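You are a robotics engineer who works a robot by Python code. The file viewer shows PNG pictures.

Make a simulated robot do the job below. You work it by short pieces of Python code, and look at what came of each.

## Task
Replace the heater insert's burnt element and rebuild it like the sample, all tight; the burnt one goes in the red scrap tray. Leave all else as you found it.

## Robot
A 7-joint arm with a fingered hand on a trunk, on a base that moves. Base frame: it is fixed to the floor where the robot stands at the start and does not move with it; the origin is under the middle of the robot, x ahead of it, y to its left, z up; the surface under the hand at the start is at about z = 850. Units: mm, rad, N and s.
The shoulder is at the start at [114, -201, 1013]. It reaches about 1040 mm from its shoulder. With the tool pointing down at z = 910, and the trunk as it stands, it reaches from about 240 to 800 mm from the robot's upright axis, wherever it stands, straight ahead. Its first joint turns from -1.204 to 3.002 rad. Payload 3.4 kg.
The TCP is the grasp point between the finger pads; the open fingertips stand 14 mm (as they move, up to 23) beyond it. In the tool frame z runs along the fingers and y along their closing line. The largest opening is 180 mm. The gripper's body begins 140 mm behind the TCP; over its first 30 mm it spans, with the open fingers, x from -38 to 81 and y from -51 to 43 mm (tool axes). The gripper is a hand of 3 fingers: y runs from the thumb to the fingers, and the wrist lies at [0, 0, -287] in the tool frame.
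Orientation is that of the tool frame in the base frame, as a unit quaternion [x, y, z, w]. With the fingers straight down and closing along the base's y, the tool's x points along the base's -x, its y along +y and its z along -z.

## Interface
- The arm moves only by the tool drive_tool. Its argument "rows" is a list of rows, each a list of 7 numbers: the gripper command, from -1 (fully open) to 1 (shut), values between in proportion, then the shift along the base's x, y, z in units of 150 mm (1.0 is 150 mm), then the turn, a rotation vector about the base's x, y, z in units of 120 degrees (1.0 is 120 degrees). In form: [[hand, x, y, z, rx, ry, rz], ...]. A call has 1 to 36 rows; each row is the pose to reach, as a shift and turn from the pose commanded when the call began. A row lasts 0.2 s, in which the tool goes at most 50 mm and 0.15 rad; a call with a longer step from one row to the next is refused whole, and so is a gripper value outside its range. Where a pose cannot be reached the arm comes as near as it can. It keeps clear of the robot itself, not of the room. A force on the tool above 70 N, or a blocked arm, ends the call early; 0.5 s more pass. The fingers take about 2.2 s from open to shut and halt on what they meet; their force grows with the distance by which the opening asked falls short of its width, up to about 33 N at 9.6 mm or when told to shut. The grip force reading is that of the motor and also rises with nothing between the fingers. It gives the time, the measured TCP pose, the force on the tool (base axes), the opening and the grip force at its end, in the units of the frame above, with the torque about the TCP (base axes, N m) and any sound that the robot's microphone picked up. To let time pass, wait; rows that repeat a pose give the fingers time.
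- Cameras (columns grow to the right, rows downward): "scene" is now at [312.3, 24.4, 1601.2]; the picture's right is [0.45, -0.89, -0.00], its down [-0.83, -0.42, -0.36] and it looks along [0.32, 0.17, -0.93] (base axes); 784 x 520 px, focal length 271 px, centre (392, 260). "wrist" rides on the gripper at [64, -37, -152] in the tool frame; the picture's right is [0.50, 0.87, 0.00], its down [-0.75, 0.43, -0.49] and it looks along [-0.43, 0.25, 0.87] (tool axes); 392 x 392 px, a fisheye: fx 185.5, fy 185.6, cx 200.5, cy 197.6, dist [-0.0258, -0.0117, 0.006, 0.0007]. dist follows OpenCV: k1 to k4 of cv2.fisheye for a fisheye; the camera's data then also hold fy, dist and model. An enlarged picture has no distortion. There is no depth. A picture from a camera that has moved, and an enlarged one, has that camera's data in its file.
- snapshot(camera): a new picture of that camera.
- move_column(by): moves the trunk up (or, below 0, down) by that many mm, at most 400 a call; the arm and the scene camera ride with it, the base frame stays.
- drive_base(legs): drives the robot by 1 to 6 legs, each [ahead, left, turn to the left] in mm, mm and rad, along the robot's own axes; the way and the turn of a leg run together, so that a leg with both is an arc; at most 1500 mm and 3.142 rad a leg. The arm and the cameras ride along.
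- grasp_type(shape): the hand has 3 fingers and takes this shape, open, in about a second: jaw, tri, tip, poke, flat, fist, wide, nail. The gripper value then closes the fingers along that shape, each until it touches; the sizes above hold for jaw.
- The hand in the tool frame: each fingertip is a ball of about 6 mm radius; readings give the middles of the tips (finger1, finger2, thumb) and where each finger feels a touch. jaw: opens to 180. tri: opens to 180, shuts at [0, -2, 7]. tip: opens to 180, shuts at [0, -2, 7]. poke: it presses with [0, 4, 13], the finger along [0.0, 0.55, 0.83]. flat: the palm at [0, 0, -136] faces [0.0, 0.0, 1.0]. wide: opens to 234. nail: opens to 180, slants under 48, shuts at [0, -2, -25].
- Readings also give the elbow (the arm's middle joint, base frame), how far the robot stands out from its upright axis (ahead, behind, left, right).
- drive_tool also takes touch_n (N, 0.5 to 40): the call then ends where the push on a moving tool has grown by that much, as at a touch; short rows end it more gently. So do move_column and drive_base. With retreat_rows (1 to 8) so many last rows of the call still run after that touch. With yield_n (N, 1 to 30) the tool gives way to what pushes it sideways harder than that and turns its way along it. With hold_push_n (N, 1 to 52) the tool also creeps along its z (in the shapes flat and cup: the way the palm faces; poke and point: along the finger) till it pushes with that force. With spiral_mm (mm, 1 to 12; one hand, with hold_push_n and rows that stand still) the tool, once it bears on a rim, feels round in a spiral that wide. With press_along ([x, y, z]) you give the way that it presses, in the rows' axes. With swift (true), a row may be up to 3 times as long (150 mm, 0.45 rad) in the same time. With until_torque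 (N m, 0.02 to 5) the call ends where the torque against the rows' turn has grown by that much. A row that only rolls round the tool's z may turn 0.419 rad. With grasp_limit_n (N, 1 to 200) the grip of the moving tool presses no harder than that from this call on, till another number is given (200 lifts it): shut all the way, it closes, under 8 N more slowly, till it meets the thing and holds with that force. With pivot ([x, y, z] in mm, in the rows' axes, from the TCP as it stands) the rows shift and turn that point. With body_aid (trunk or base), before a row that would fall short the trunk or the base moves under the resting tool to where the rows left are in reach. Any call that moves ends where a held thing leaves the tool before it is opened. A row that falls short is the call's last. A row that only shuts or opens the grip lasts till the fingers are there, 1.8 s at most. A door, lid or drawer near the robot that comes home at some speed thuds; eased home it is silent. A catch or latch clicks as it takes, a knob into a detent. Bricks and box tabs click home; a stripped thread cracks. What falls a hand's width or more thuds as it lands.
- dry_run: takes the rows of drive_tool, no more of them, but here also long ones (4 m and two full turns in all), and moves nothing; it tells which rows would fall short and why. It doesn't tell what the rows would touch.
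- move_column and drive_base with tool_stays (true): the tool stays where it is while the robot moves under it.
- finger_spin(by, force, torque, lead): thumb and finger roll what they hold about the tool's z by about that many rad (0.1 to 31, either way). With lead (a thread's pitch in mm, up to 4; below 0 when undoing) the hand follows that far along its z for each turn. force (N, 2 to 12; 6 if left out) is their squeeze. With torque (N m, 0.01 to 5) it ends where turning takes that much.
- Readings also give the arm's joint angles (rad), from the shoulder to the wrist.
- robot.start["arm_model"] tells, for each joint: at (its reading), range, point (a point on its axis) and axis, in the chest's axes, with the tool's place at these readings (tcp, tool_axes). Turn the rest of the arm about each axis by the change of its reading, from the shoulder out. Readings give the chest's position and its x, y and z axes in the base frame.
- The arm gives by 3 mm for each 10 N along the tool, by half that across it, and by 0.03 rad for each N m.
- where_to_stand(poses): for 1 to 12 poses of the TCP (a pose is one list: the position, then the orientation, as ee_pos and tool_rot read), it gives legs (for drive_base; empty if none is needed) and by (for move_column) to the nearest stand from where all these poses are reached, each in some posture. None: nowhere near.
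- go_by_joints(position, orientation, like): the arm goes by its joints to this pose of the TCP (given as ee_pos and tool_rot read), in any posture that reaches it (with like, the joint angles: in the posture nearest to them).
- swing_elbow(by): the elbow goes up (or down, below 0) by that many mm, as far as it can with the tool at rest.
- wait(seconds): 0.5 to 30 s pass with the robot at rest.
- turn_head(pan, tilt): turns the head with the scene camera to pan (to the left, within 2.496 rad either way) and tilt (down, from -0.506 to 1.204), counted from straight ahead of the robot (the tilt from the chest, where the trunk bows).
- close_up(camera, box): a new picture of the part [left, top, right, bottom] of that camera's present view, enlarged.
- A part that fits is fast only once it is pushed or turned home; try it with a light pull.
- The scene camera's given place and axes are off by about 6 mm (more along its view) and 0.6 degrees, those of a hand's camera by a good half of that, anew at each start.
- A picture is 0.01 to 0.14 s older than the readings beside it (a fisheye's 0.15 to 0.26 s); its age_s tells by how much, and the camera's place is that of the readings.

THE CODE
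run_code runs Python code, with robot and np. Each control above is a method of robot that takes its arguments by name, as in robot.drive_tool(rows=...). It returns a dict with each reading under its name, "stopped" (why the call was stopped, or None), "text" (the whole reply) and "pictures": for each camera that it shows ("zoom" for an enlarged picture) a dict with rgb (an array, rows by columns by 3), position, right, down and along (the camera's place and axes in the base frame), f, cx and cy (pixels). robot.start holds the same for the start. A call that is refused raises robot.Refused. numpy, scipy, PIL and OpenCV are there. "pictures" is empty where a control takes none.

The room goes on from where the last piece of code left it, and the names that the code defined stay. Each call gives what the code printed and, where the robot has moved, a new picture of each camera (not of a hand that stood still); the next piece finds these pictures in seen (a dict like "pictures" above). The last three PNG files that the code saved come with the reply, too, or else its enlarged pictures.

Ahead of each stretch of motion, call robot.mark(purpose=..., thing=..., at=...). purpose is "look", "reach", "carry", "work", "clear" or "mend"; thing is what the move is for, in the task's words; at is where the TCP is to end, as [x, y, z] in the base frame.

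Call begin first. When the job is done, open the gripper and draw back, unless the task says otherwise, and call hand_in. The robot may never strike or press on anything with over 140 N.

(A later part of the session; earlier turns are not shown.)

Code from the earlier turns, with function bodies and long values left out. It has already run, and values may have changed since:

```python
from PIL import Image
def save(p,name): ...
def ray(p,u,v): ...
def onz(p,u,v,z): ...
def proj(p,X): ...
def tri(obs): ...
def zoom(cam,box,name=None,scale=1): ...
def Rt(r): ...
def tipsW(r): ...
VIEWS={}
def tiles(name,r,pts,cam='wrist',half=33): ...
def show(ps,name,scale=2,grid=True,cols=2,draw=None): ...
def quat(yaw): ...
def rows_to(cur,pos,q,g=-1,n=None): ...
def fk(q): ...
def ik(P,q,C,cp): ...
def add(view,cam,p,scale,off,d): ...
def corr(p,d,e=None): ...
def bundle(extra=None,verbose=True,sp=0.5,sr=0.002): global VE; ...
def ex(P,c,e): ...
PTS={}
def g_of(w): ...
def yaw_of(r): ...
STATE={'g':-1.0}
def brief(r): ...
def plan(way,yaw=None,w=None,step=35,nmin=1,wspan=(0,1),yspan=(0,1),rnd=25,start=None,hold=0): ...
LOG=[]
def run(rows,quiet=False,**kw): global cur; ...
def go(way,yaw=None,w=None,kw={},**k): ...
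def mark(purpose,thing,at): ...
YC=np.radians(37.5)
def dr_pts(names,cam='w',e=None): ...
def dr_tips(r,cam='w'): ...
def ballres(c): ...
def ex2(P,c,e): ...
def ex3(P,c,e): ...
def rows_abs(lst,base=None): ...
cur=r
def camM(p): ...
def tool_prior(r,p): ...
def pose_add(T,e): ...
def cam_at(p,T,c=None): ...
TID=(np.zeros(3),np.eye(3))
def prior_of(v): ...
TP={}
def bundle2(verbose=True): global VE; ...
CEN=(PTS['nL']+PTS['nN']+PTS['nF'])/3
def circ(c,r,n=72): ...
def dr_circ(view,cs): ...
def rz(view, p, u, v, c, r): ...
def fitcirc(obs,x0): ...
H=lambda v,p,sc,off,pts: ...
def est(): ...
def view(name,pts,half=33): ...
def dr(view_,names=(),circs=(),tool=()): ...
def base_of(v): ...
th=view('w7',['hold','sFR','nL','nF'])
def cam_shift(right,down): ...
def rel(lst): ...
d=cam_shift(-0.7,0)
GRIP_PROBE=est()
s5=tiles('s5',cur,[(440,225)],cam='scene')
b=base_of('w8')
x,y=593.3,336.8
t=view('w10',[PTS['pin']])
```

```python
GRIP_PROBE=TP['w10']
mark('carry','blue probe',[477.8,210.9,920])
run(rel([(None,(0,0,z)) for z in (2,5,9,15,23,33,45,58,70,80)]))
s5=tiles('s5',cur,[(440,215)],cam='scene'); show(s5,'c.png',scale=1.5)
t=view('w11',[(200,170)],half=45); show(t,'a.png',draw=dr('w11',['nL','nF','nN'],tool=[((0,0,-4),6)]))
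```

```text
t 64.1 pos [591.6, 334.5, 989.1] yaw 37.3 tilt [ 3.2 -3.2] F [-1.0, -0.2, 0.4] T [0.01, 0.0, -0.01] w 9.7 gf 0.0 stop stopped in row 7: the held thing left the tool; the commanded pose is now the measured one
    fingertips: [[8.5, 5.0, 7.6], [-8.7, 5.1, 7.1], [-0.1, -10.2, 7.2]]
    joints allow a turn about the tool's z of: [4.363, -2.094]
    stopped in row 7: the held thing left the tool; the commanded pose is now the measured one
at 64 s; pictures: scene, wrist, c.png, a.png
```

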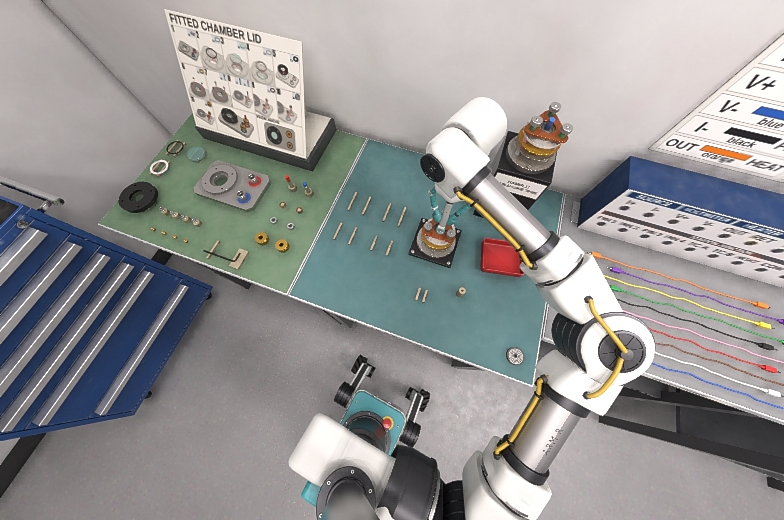

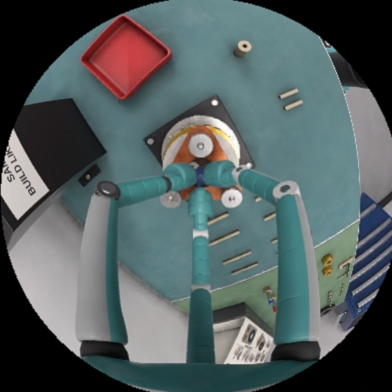

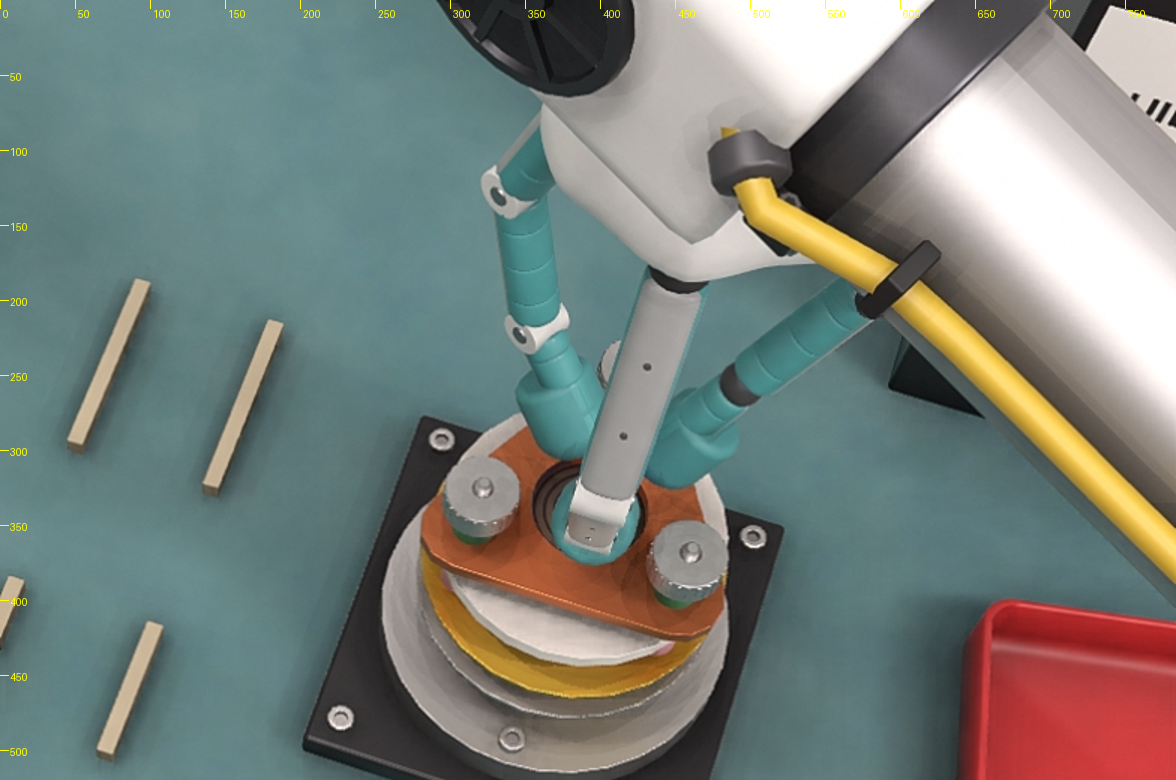

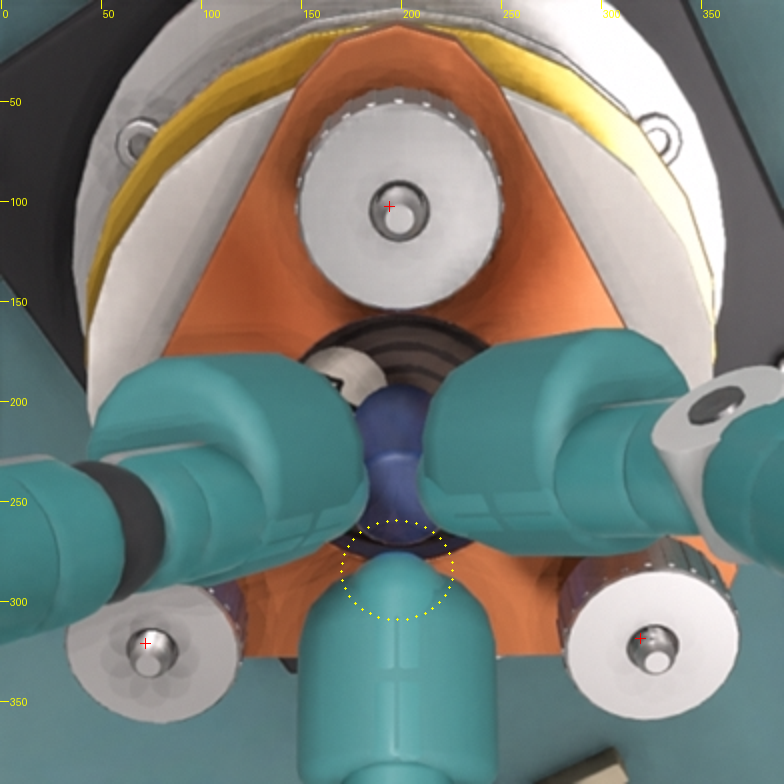

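```python
for r in LOG[-6:]: print({k:v for k,v in r.items() if k not in('text','pictures','chest axes','joint angles','elbow','stands out','trunk travel left (down, up)','head pan, tilt','shape','robot x, y, heading')}); print()
p=zoom('wrist',[135,140,265,230],'a.png',3)
p=zoom('scene',[415,200,465,245],'b.png',1.5)
```

```text
{'stopped': None, 't': 55.6, 'ee_pos': [593.0, 336.4, 968.9], 'tool_rot': [-0.319, 0.948, -0.001, -0.001], 'force': [0.9, -0.2, 0.7], 'wrist_torque': [0.0, -0.02, -0.01], 'width': 28.0, 'gripper_force': 0.0, 'fingertips': [[17.6, 10.7, 7.1], [-17.9, 10.0, 7.3], [-0.5, -20.2, 7.2]], "joints allow a turn about the tool's z of": [4.363, -2.094], 'chest position': [35.0, 265.2, 1019.8]}

{'stopped': None, 't': 57.3, 'ee_pos': [593.6, 335.8, 976.2], 'tool_rot': [-0.319, 0.948, -0.001, 0.003], 'force': [-1.4, -0.8, 15.0], 'mean force': [-0.51, -1.23, 6.65], 'wrist_torque': [0.08, -0.05, -0.03], 'width': 8.0, 'gripper_force': 7.4, 'fingertips': [[4.4, 2.2, 5.0], [-7.9, 3.6, 6.2], [0.1, -4.1, 5.0]], "joints allow a turn about the tool's z of": [4.363, -2.094], 'chest position': [32.8, 265.3, 1021.6]}

{'stopped': 'stopped in row 5: the held thing left the tool; the commanded pose is now the measured one', 't': 58.6, 'ee_pos': [593.5, 335.5, 977.9], 'tool_rot': [-0.321, 0.947, -0.001, 0.0], 'force': [2.4, 0.0, 4.2], 'wrist_torque': [0.01, 0.03, 0.01], 'width': 6.5, 'gripper_force': 8.4, 'fingertips': [[2.8, 1.5, 5.1], [-4.2, 2.1, 4.5], [0.1, -4.1, 5.0]], "joints allow a turn about the tool's z of": [4.363, -2.094], 'chest position': [34.1, 264.9, 1020.3], 'stopped in row 5': 'the held thing left the tool; the commanded pose is now the measured one'}

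{'stopped': None, 't': 60.3, 'ee_pos': [593.6, 336.3, 964.2], 'tool_rot': [-0.319, 0.948, -0.002, -0.001], 'force': [0.7, 0.7, -0.5], 'wrist_torque': [-0.03, 0.04, -0.02], 'width': 27.0, 'gripper_force': 0.0, 'fingertips': [[16.4, 9.5, 7.4], [-17.3, 9.8, 6.8], [-0.3, -19.5, 7.2]], "joints allow a turn about the tool's z of": [4.363, -2.094], 'chest position': [34.6, 264.7, 1020.2]}

{'stopped': None, 't': 62.3, 'ee_pos': [592.7, 335.1, 965.7], 'tool_rot': [-0.319, 0.948, -0.001, -0.001], 'force': [-0.1, 0.6, 7.0], 'mean force': [-0.11, 0.2, 3.67], 'wrist_torque': [-0.01, 0.0, 0.01], 'width': 10.9, 'gripper_force': 3.3, 'fingertips': [[8.0, 4.5, 5.6], [-9.5, 5.0, 7.2], [-0.5, -9.8, 5.6]], "joints allow a turn about the tool's z of": [4.363, -2.094], 'chest position': [34.1, 264.9, 1020.4]}

{'stopped': 'stopped in row 7: the held thing left the tool; the commanded pose is now the measured one', 't': 64.1, 'ee_pos': [591.6, 334.5, 989.1], 'tool_rot': [-0.32, 0.947, -0.002, 0.001], 'force': [-1.0, -0.2, 0.4], 'wrist_torque': [0.01, 0.0, -0.01], 'width': 9.7, 'gripper_force': 0.0, 'fingertips': [[8.5, 5.0, 7.6], [-8.7, 5.1, 7.1], [-0.1, -10.2, 7.2]], "joints allow a turn about the tool's z of": [4.363, -2.094], 'chest position': [30.7, 265.6, 1027.8], 'stopped in row 7': 'the held thing left the tool; the commanded pose is now the measured one'}
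at 64 s; pictures: a.png, b.png
```

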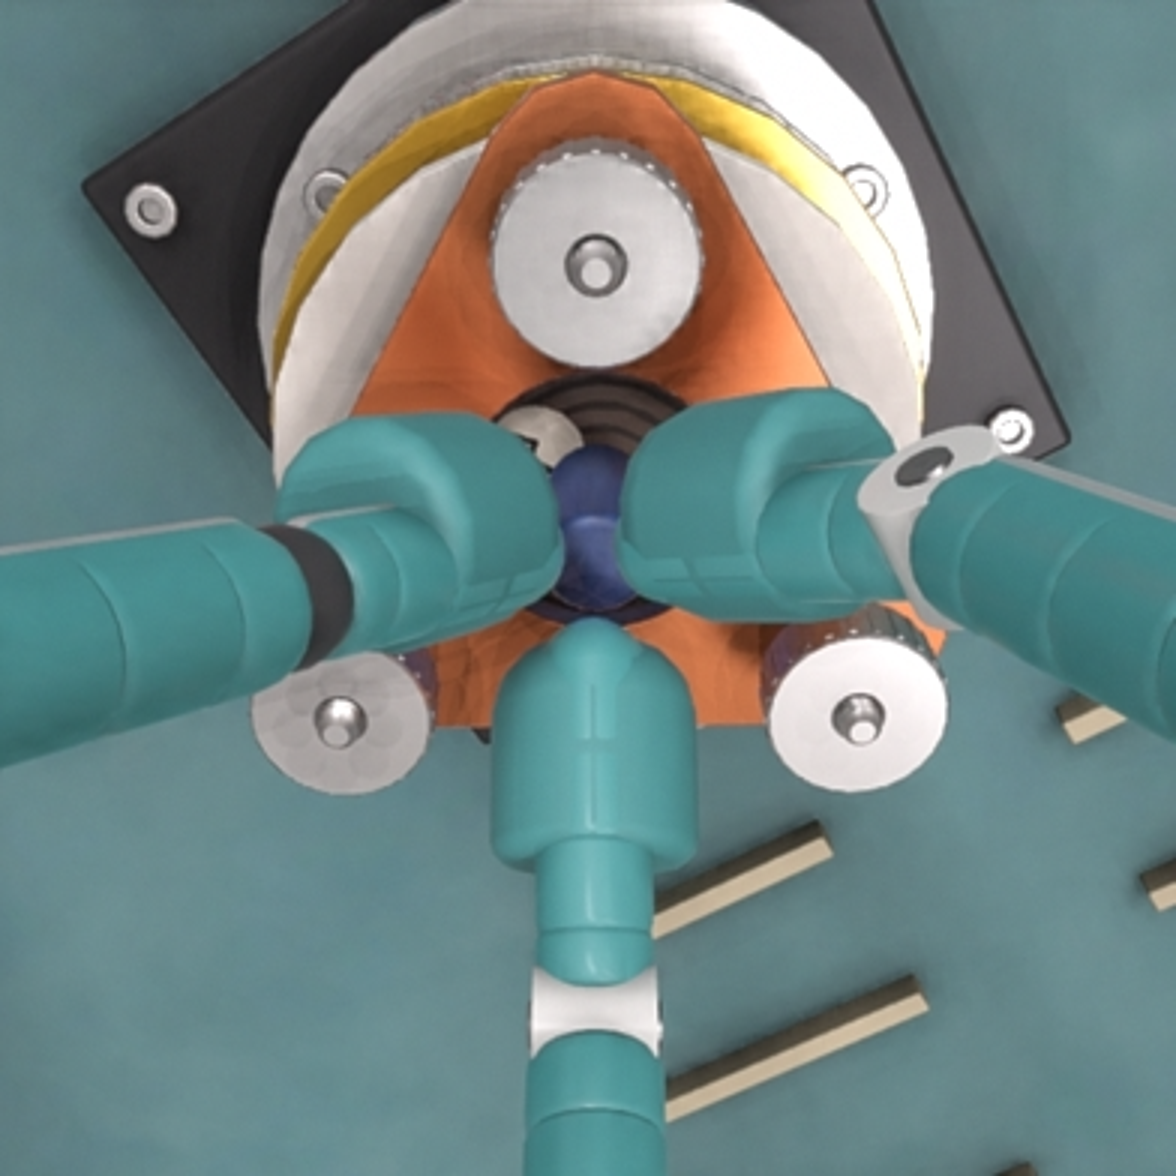

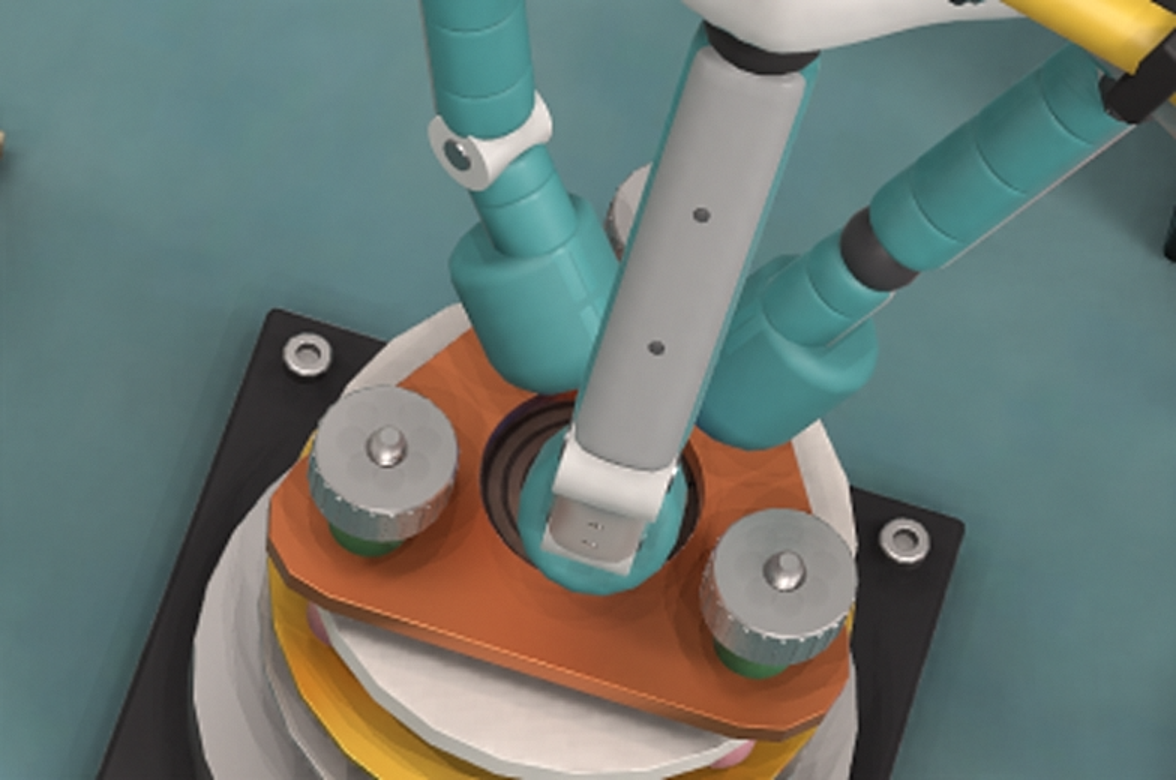

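```python
def cap_pts(rb,zb,al,s0,s1,off=5,rad=11):
    out=[]
    for az in np.radians([30,150,270]):
        er=np.array([np.cos(az),np.sin(az),0]); et=np.array([-np.sin(az),np.cos(az),0]); ez=np.array([0,0,1.])
        d=-np.sin(al)*er+np.cos(al)*ez; n=np.cos(al)*er+np.sin(al)*ez; c=rb*er+zb*ez+off*n
        for s_ in (s0,s1):
            a=np.linspace(0,2*np.pi,60)[:,None]; out.append(c+s_*d+rad*(np.cos(a)*n+np.sin(a)*et))
    return np.vstack(out)
p=zoom('wrist',[155,150,245,240])
def mk(al,s0,s1):
    def f(p,d,sc):
        for u in proj(cam_at(p,TID),cap_pts(10,7.3,np.radians(al),s0,s1))*sc: d.ellipse([u[0]-1,u[1]-1,u[0]+1,u[1]+1],fill='yellow')
    return f
ims=[]
for al in (35,50):
    show([p],'a.png',draw=mk(al,-19,0)); ims.append(np.array(Image.open('a.png')))
Image.fromarray(np.hstack(ims)).save('a.png')
```

```text
at 64 s; pictures: a.png
```

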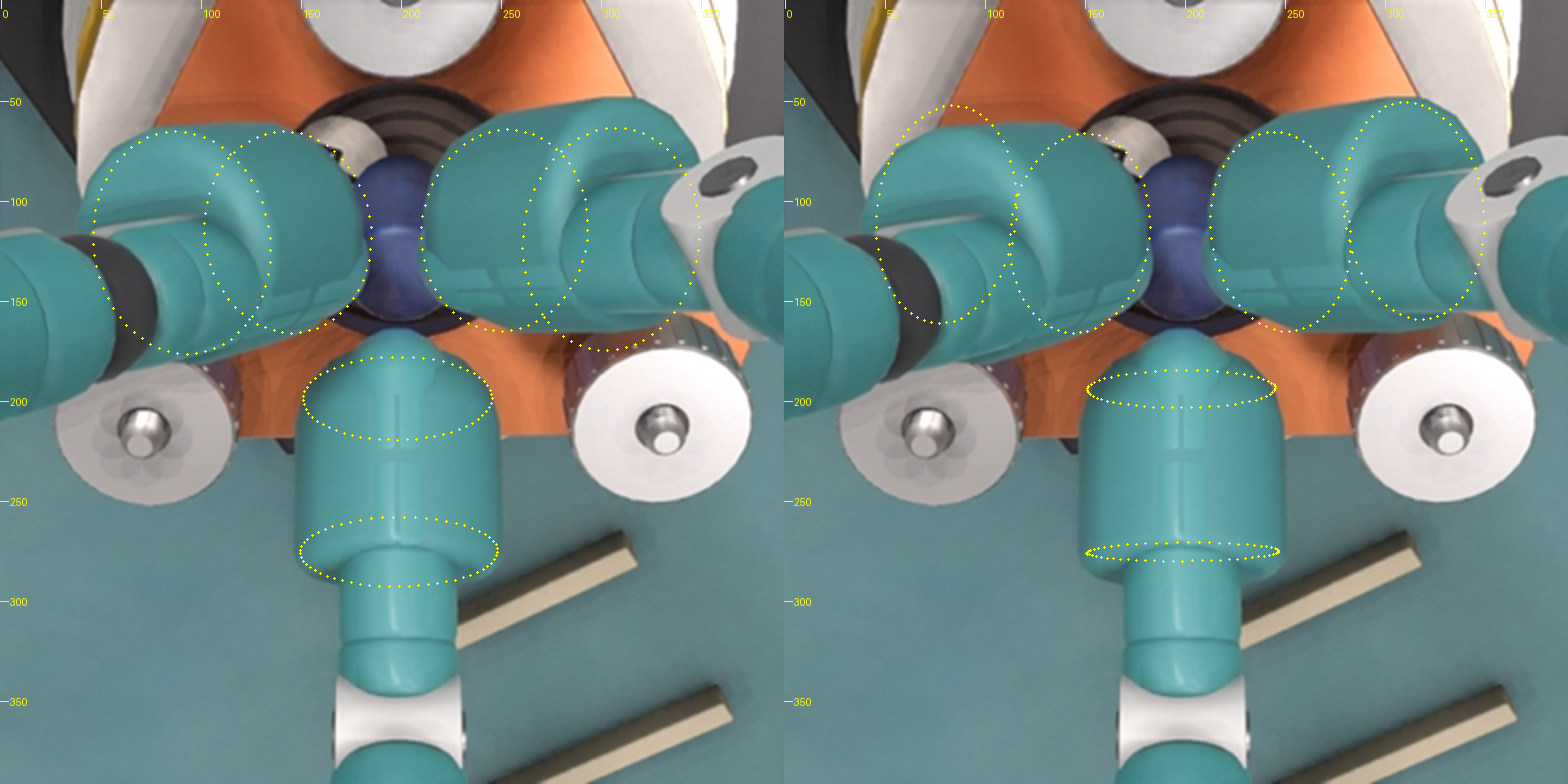

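```python
b=est(); print(b)
mark('mend','blue probe',[593.2,336.8,967.5])
x,y=593.2,336.6
run(rows_abs([(20,(x,y,988),YC),(26,(x,y,984),YC),(26,(x,y,977),YC),(26,(x,y,971),YC),(24,(x,y,967.5),YC)],b))
t=view('w12',[PTS['pin']]); show(t,'a.png',draw=dr('w12',['nL','nF','nN','pin'],tool=[((0,0,TP['w12'][0][2]-969.2),6.2)]))
print(TP['w12'][0])
```

```text
{'ee_pos': array([591.89, 334.87, 988.96]), 'tool_rot': array([-0.32,  0.95, -0.  ,  0.  ])}
t 65.7 pos [594.4, 336.1, 966.8] yaw 37.3 tilt [ 0.6 -1.9] F [0.0, -0.1, 0.1] T [0.02, 0.0, 0.01] w 21.7 gf 0.3 stop None
    fingertips: [[14.8, 7.6, 7.2], [-13.8, 9.6, 6.9], [-0.5, -17.1, 6.8]]
    joints allow a turn about the tool's z of: [4.363, -2.094]
[593.9  336.97 966.57]
at 66 s; pictures: scene, wrist, a.png
```

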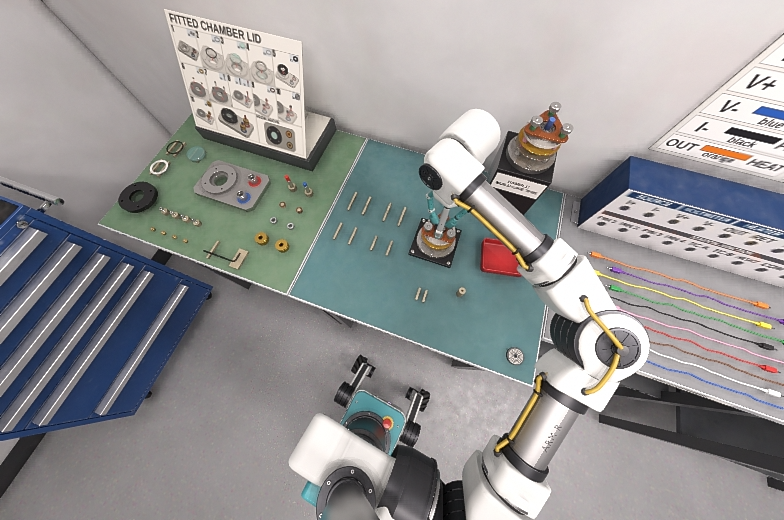

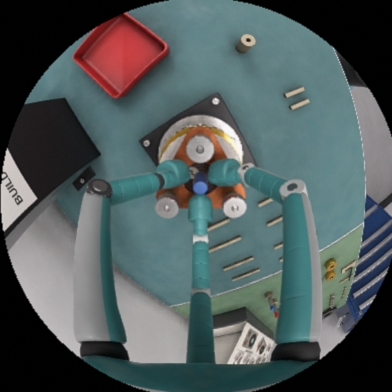

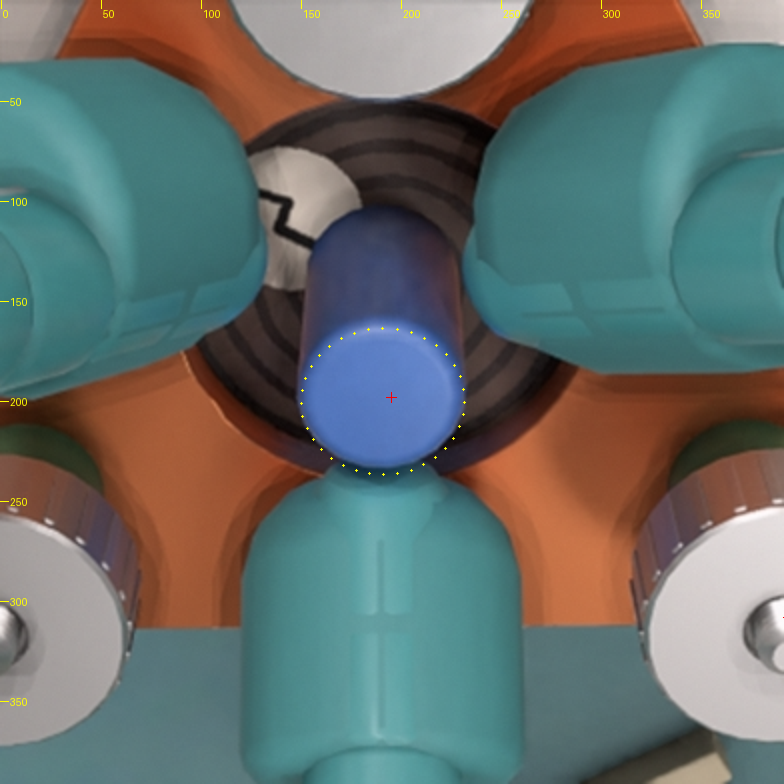

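```python
d=cam_shift(0,-0.4)+[0,0,1.0]
run(rel([(15,d),(3,d),(3,d),(3,d)]),grasp_limit_n=4)
t=view('w13',[PTS['pin']]); show(t,'a.png',draw=dr('w13',['nL','nF','nN','pin'],tool=[((0,0,TP['w13'][0][2]-969.2),6.2)]))
print(TP['w13'][0])
```

```text
t 67.5 pos [594.2, 334.6, 972.6] yaw 37.2 tilt [ 3.2 -3.2] F [1.7, -3.4, 6.1] T [0.16, -0.07, 0.0] w 0.0 gf 3.5 stop None
    mean force: [-0.41, -2.25, 9.57]
    fingertips: [[6.6, -2.0, 7.2], [-10.8, 5.0, 8.3], [-0.1, -5.9, 7.1]]
    touch: [[3.6, 0.5, 12.0], [-7.8, 5.2, 8.5], [0.0, -3.9, 6.6]]
    joints allow a turn about the tool's z of: [4.363, -2.094]
[593.62 334.68 972.47]
at 67 s; pictures: scene, wrist, a.png
```

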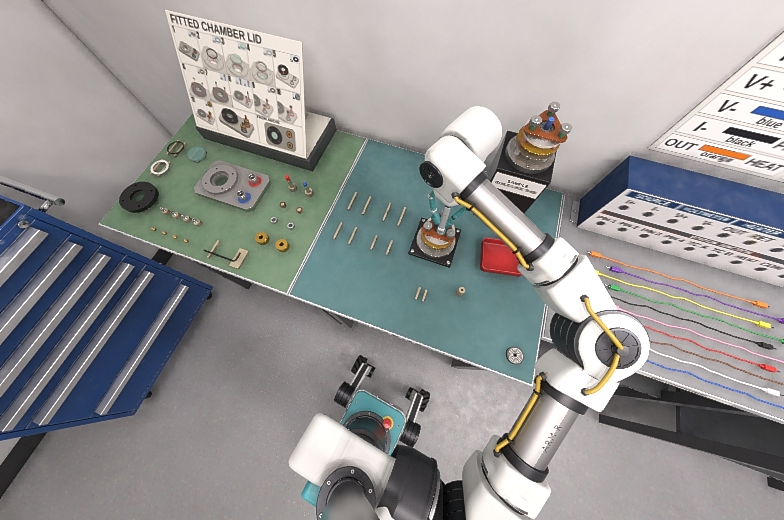

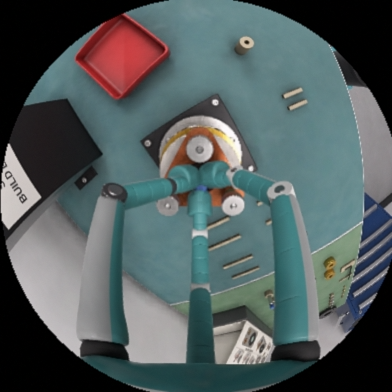

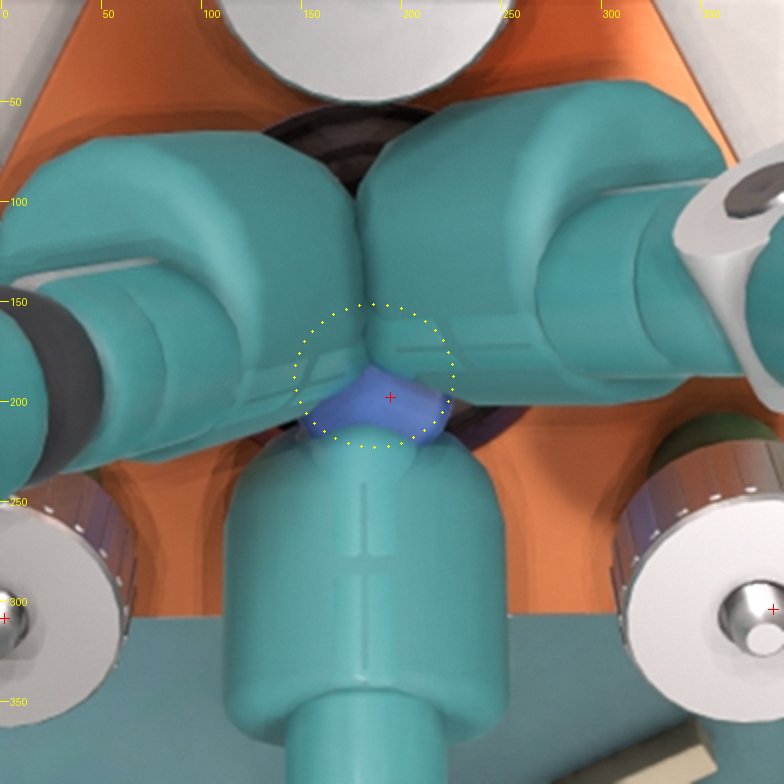

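```python
mark('carry','blue probe',[593.6,336,985])
run(rel([(None,(0,0,z)) for z in (3,6,9,12,15,17,17)]))
t=view('w14',[(200,185)]); show(t,'a.png',draw=dr('w14',['nL','nF','nN','pin']))
print(TP['w14'][0])
```

```text
t 69.2 pos [594.7, 337.3, 985.3] yaw 37.3 tilt [ 0.6 -1.9] F [-0.7, 0.7, 0.1] T [-0.02, 0.01, -0.03] w 0.0 gf 3.8 stop None
    fingertips: [[6.8, -0.8, 6.2], [-6.1, -2.1, 5.6], [0.4, 3.8, 3.7]]
    joints allow a turn about the tool's z of: [4.363, -2.094]
[594.82 337.02 985.23]
at 69 s; pictures: scene, wrist, a.png
```

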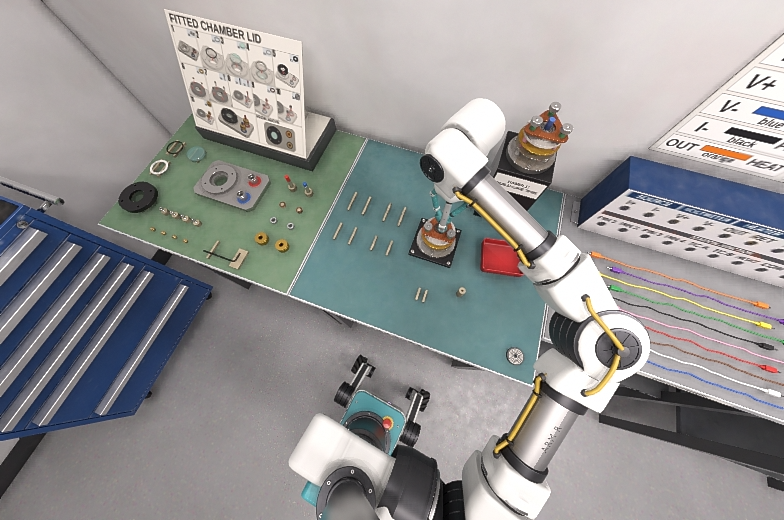

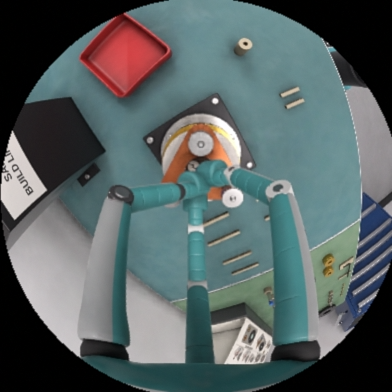

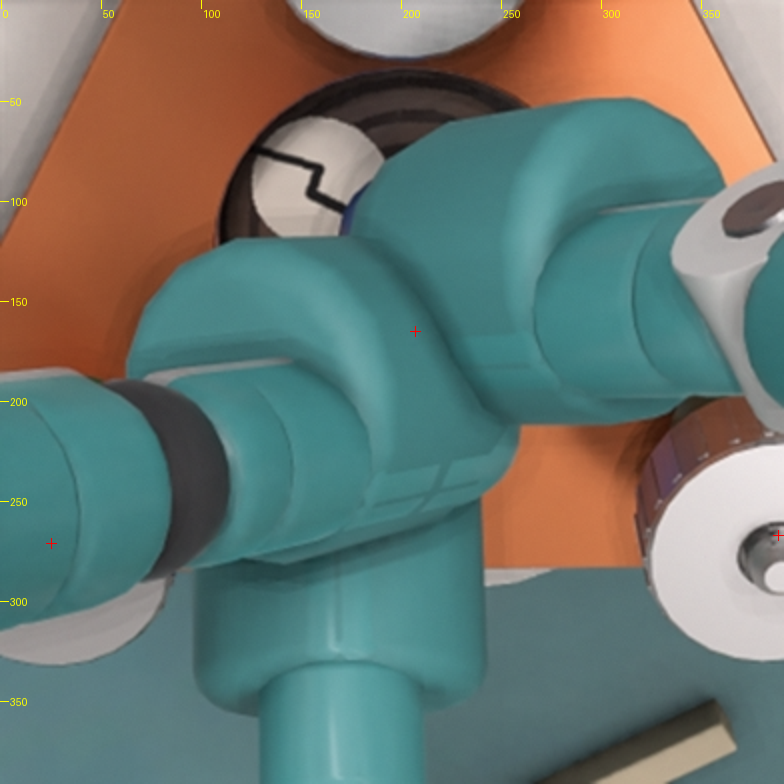

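```python
mark('mend','blue probe',[593.2,336.8,1008])
b=base_of('w14'); x,y=593.2,336.8
run(rows_abs([(10,(x,y,992),YC),(25,(x,y,1002),YC),(40,(x,y,1008),YC)],b))
r=robot.grasp_type(shape='nail'); cur=r; brief(r); STATE['g']=-1
run(rel([(24,(0,0,0)),(24,(0,0,0))]))
t=[zoom('wrist',[140,140,260,260])]; VIEWS['w15']=dict(r=cur,P=robot.snapshot(camera='wrist')['pictures']['wrist']); TP['w15']=prior_of('w15')
show(t,'a.png',scale=3)
p=zoom('scene',[405,185,475,250],'b.png',1.5)
```

```text
t 70.4 pos [592.7, 335.4, 1007.0] yaw 37.7 tilt [-0.6 -4.4] F [0.1, -0.3, -1.2] T [-0.03, -0.03, 0.02] w 38.9 gf 0.0 stop None
    fingertips: [[22.5, 12.7, 6.2], [-21.9, 13.2, 6.7], [-0.5, -26.0, 7.7]]
    joints allow a turn about the tool's z of: [4.363, -2.094]
t 71.3 pos [592.3, 335.4, 1007.1] yaw 37.7 tilt [-0.6 -4.4] F [0.5, 0.1, -0.1] T [0.01, 0.0, 0.0] w 179.8 gf 0.1 stop None
    fingertips: [[82.7, 48.0, 7.8], [-83.3, 48.0, 7.0], [0.5, -95.4, 7.8]]
t 74.0 pos [592.4, 335.3, 1007.0] yaw 37.7 tilt [-0.6 -4.4] F [-0.1, 0.1, 0.3] T [-0.02, -0.01, -0.01] w 23.6 gf 0.0 stop None
    mean force: [-0.04, 0.21, 0.03]
    fingertips: [[15.5, 8.5, -25.2], [-15.0, 8.7, -25.5], [-0.2, -18.1, -24.7]]
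    joints allow a turn about the tool's z of: [4.363, -2.094]
at 74 s; pictures: scene, wrist, a.png, b.png
```

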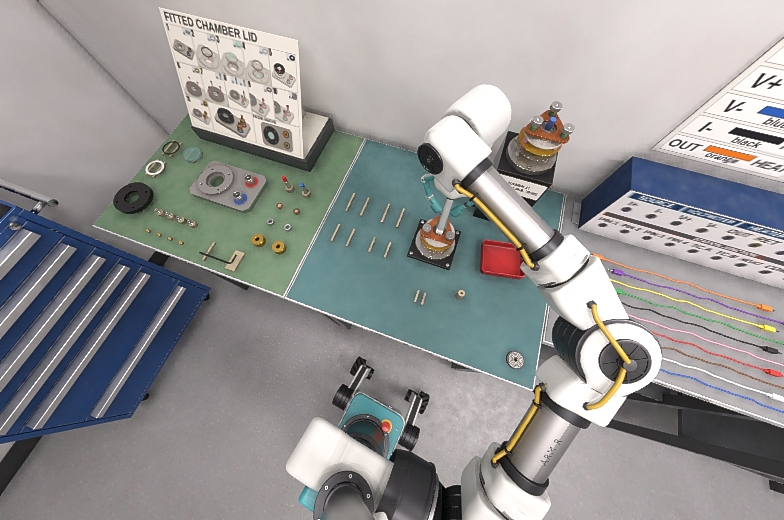

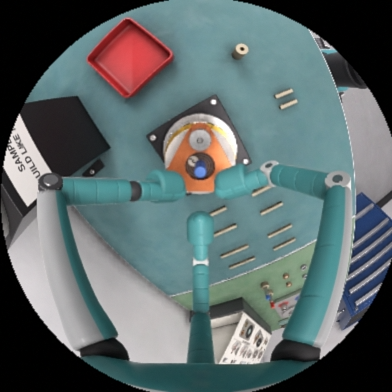

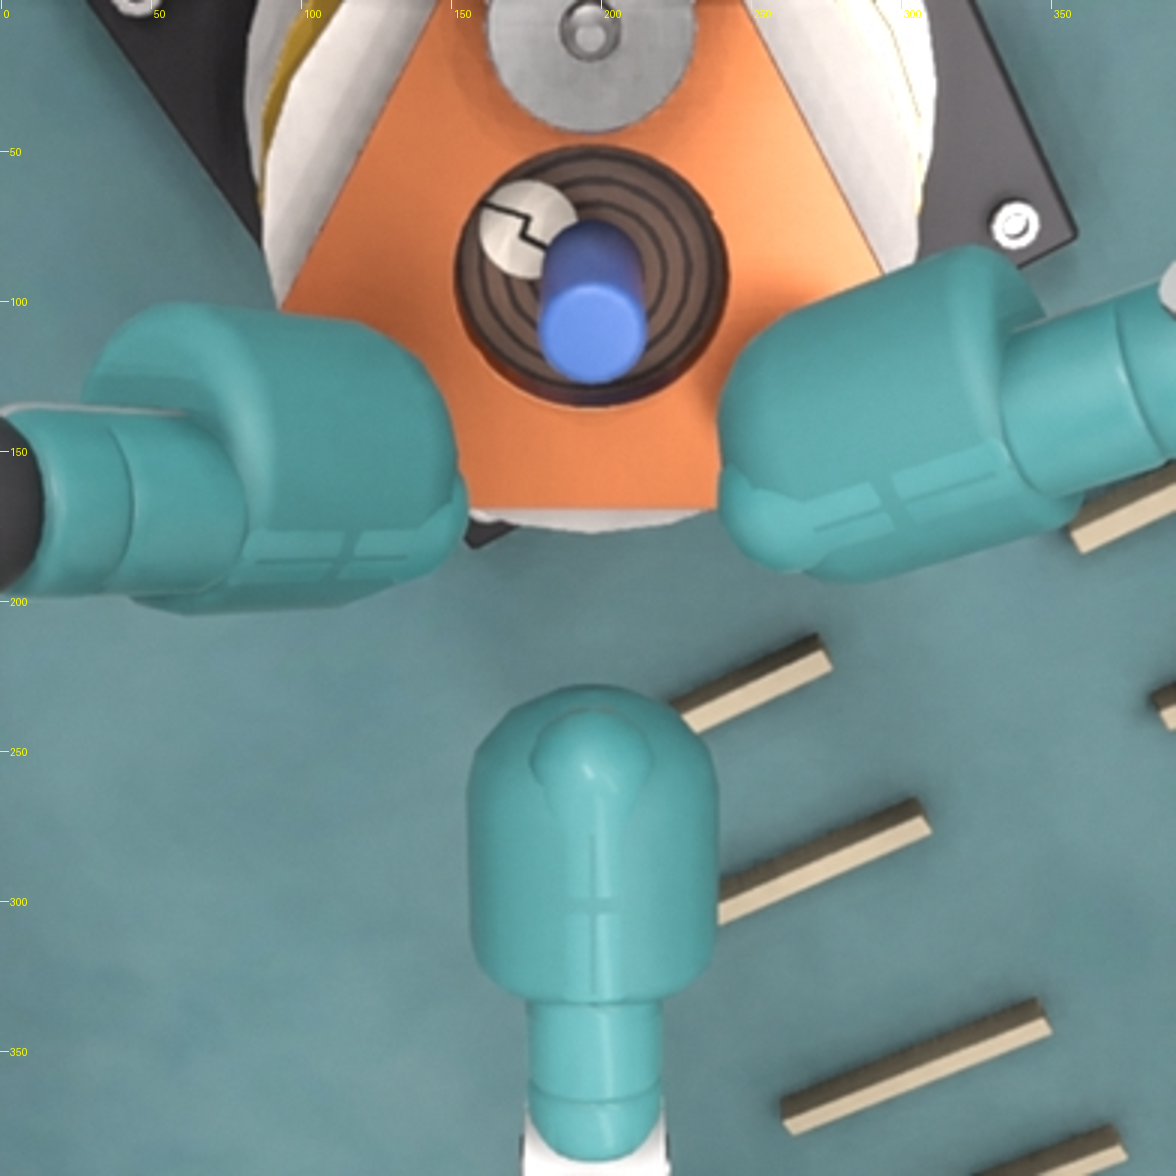

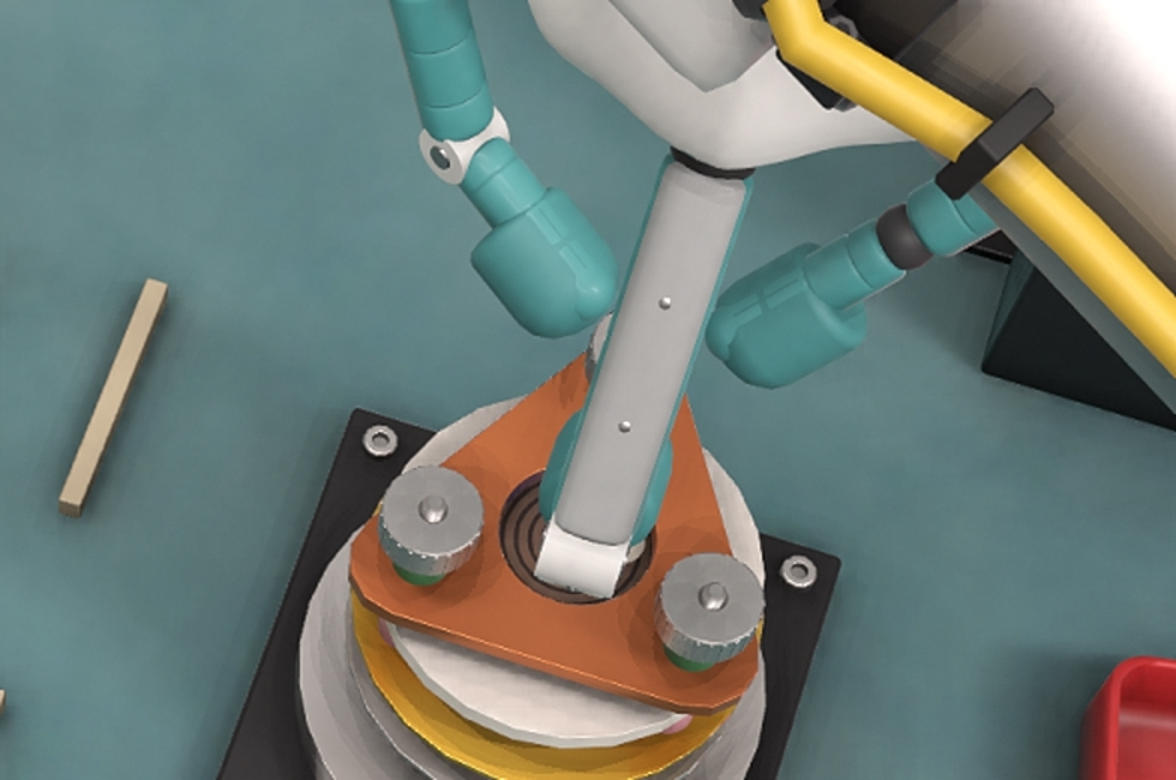

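```python
mark('reach','blue probe',[593.2,336.8,936])
go([[593.2,336.8,948]],YC,None,nmin=5,start=base_of('w15'))
b=est(); print(b)
d=np.array([593.2,336.8,0])-b['ee_pos']; d[2]=0
run(rel([(None,d+[0,0,-z]) for z in (3,6,8,10,12,14,16,18,20)]),touch_n=2.5)
t=view('w16',[PTS['pin']]); show(t,'a.png',draw=dr('w16',['nL','nF','nN','pin'],tool=[((0,0,TP['w16'][0][2]-969.2),6.2)]))
print(TP['w16'][0])
```

```text
t 75.5 pos [592.9, 337.5, 947.0] yaw 37.3 tilt [-1.9 -0.6] F [-0.9, 0.4, 0.1] T [-0.01, -0.01, 0.0] w 23.4 gf 0.0 stop None
    fingertips: [[15.5, 8.5, -25.2], [-15.0, 8.7, -25.5], [-0.2, -18.1, -24.7]]
    joints allow a turn about the tool's z of: [4.363, -2.094]
{'ee_pos': array([593.26, 338.47, 947.27]), 'tool_rot': array([-0.32,  0.95,  0.  , -0.  ])}
t 77.6 pos [593.1, 334.5, 929.7] yaw 37.2 tilt [ 0.6 -1.9] F [1.1, -1.7, 4.6] T [-0.08, -0.05, -0.01] w 23.9 gf 0.0 stop None
    fingertips: [[15.5, 8.5, -25.2], [-15.0, 8.7, -25.5], [-0.2, -18.1, -24.7]]
    joints allow a turn about the tool's z of: [4.363, -2.094]
[592.68 334.7  930.09]
at 78 s; pictures: scene, wrist, a.png
```

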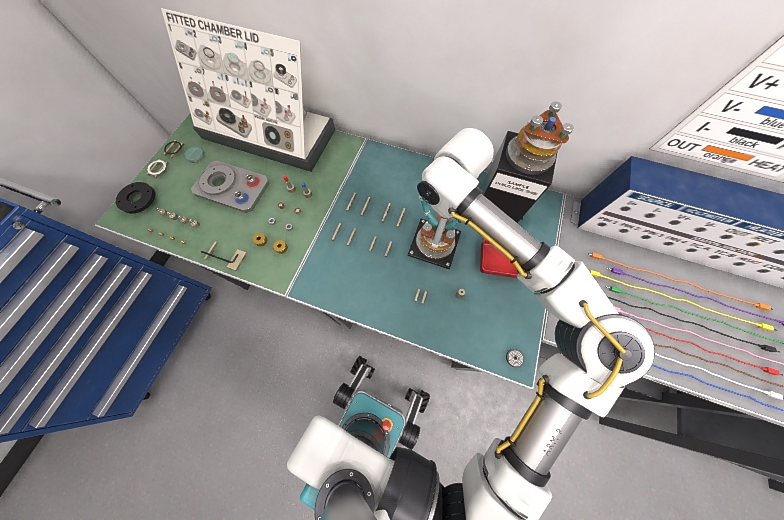

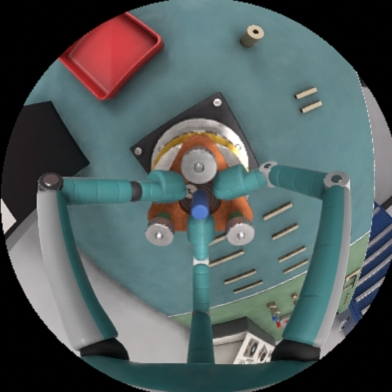

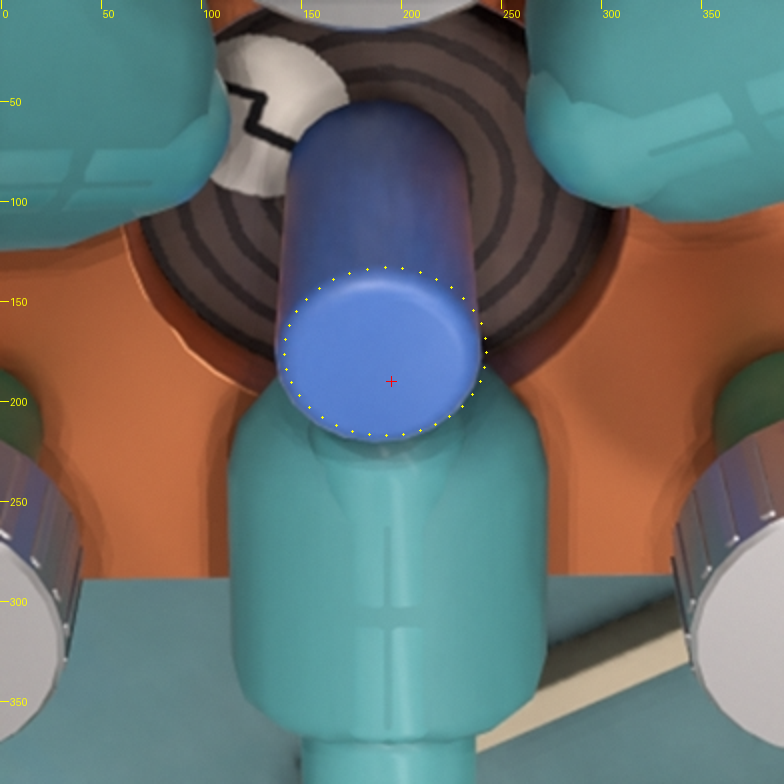

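```python
d=cam_shift(-0.4,0.3)+[0,0,4.3]
run(rel([(20,d),(6.5,d),(6.5,d),(6.5,d)]),grasp_limit_n=4)
t=view('w17',[PTS['pin']]); show(t,'a.png',draw=dr('w17',['nL','nF','nN','pin'],tool=[((0,0,TP['w17'][0][2]-969.2),6.2)]))
print(TP['w17'][0])
```

```text
t 78.6 pos [593.1, 335.8, 931.5] yaw 37.3 tilt [-1.9 -0.6] F [0.5, 0.9, 0.7] T [-0.03, 0.02, -0.02] w 15.8 gf 4.0 stop stopped in row 2: the held thing left the tool; the commanded pose is now the measured one
    fingertips: [[10.0, 6.2, -27.6], [-11.1, 5.9, -26.0], [-0.2, -12.5, -25.5]]
    joints allow a turn about the tool's z of: [4.363, -2.094]
    stopped in row 2: the held thing left the tool; the commanded pose is now the measured one
[593.15 335.89 932.04]
at 79 s; pictures: scene, wrist, a.png
```

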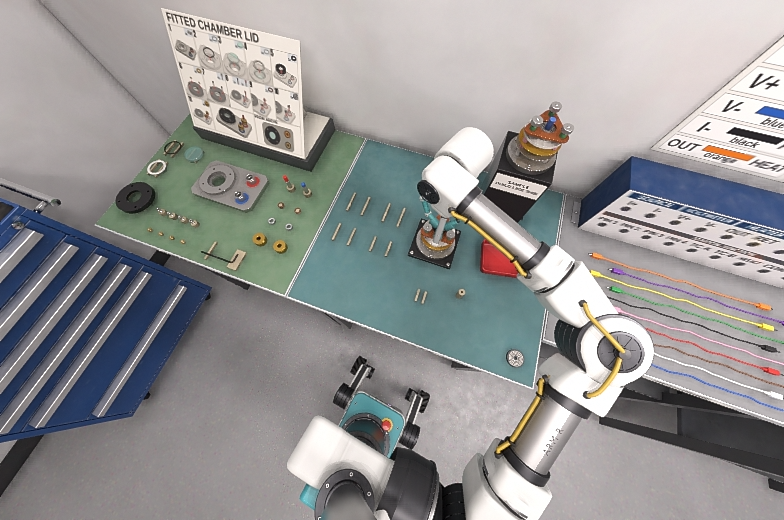

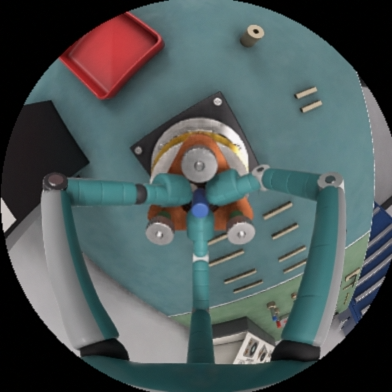

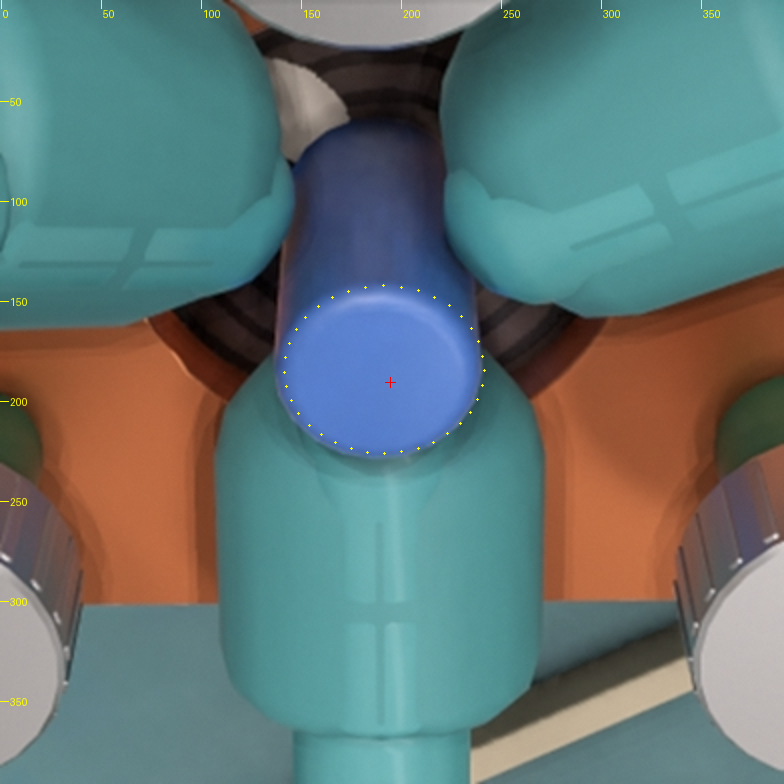

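```python
mark('carry','blue probe',[593.2,336,946])
STATE['g']=g_of(6.5)
run(rel([(None,(0,0,z)) for z in (0,0,2,5,8,11,14,14)]))
t=view('w18',[(200,200)]); show(t,'a.png',draw=dr('w18',['nL','nF','nN','pin'],tool=[((0,0,TP['w17'][0][2]-969.2),6.2)]))
print(TP['w18'][0])
```

```text
t 80.6 pos [591.5, 335.3, 945.1] yaw 37.3 tilt [-1.3 -2.5] F [0.3, 1.6, 1.4] T [-0.04, -0.03, -0.01] w 8.3 gf 3.2 stop None
    fingertips: [[8.0, 5.7, -26.0], [-9.3, 6.1, -25.5], [-0.2, -8.6, -26.5]]
    touch: [[4.0, 2.1, -20.0], [-7.8, 2.6, -20.0], -]
    joints allow a turn about the tool's z of: [4.363, -2.094]
[592.28 336.1  945.93]
at 81 s; pictures: scene, wrist, a.png
```

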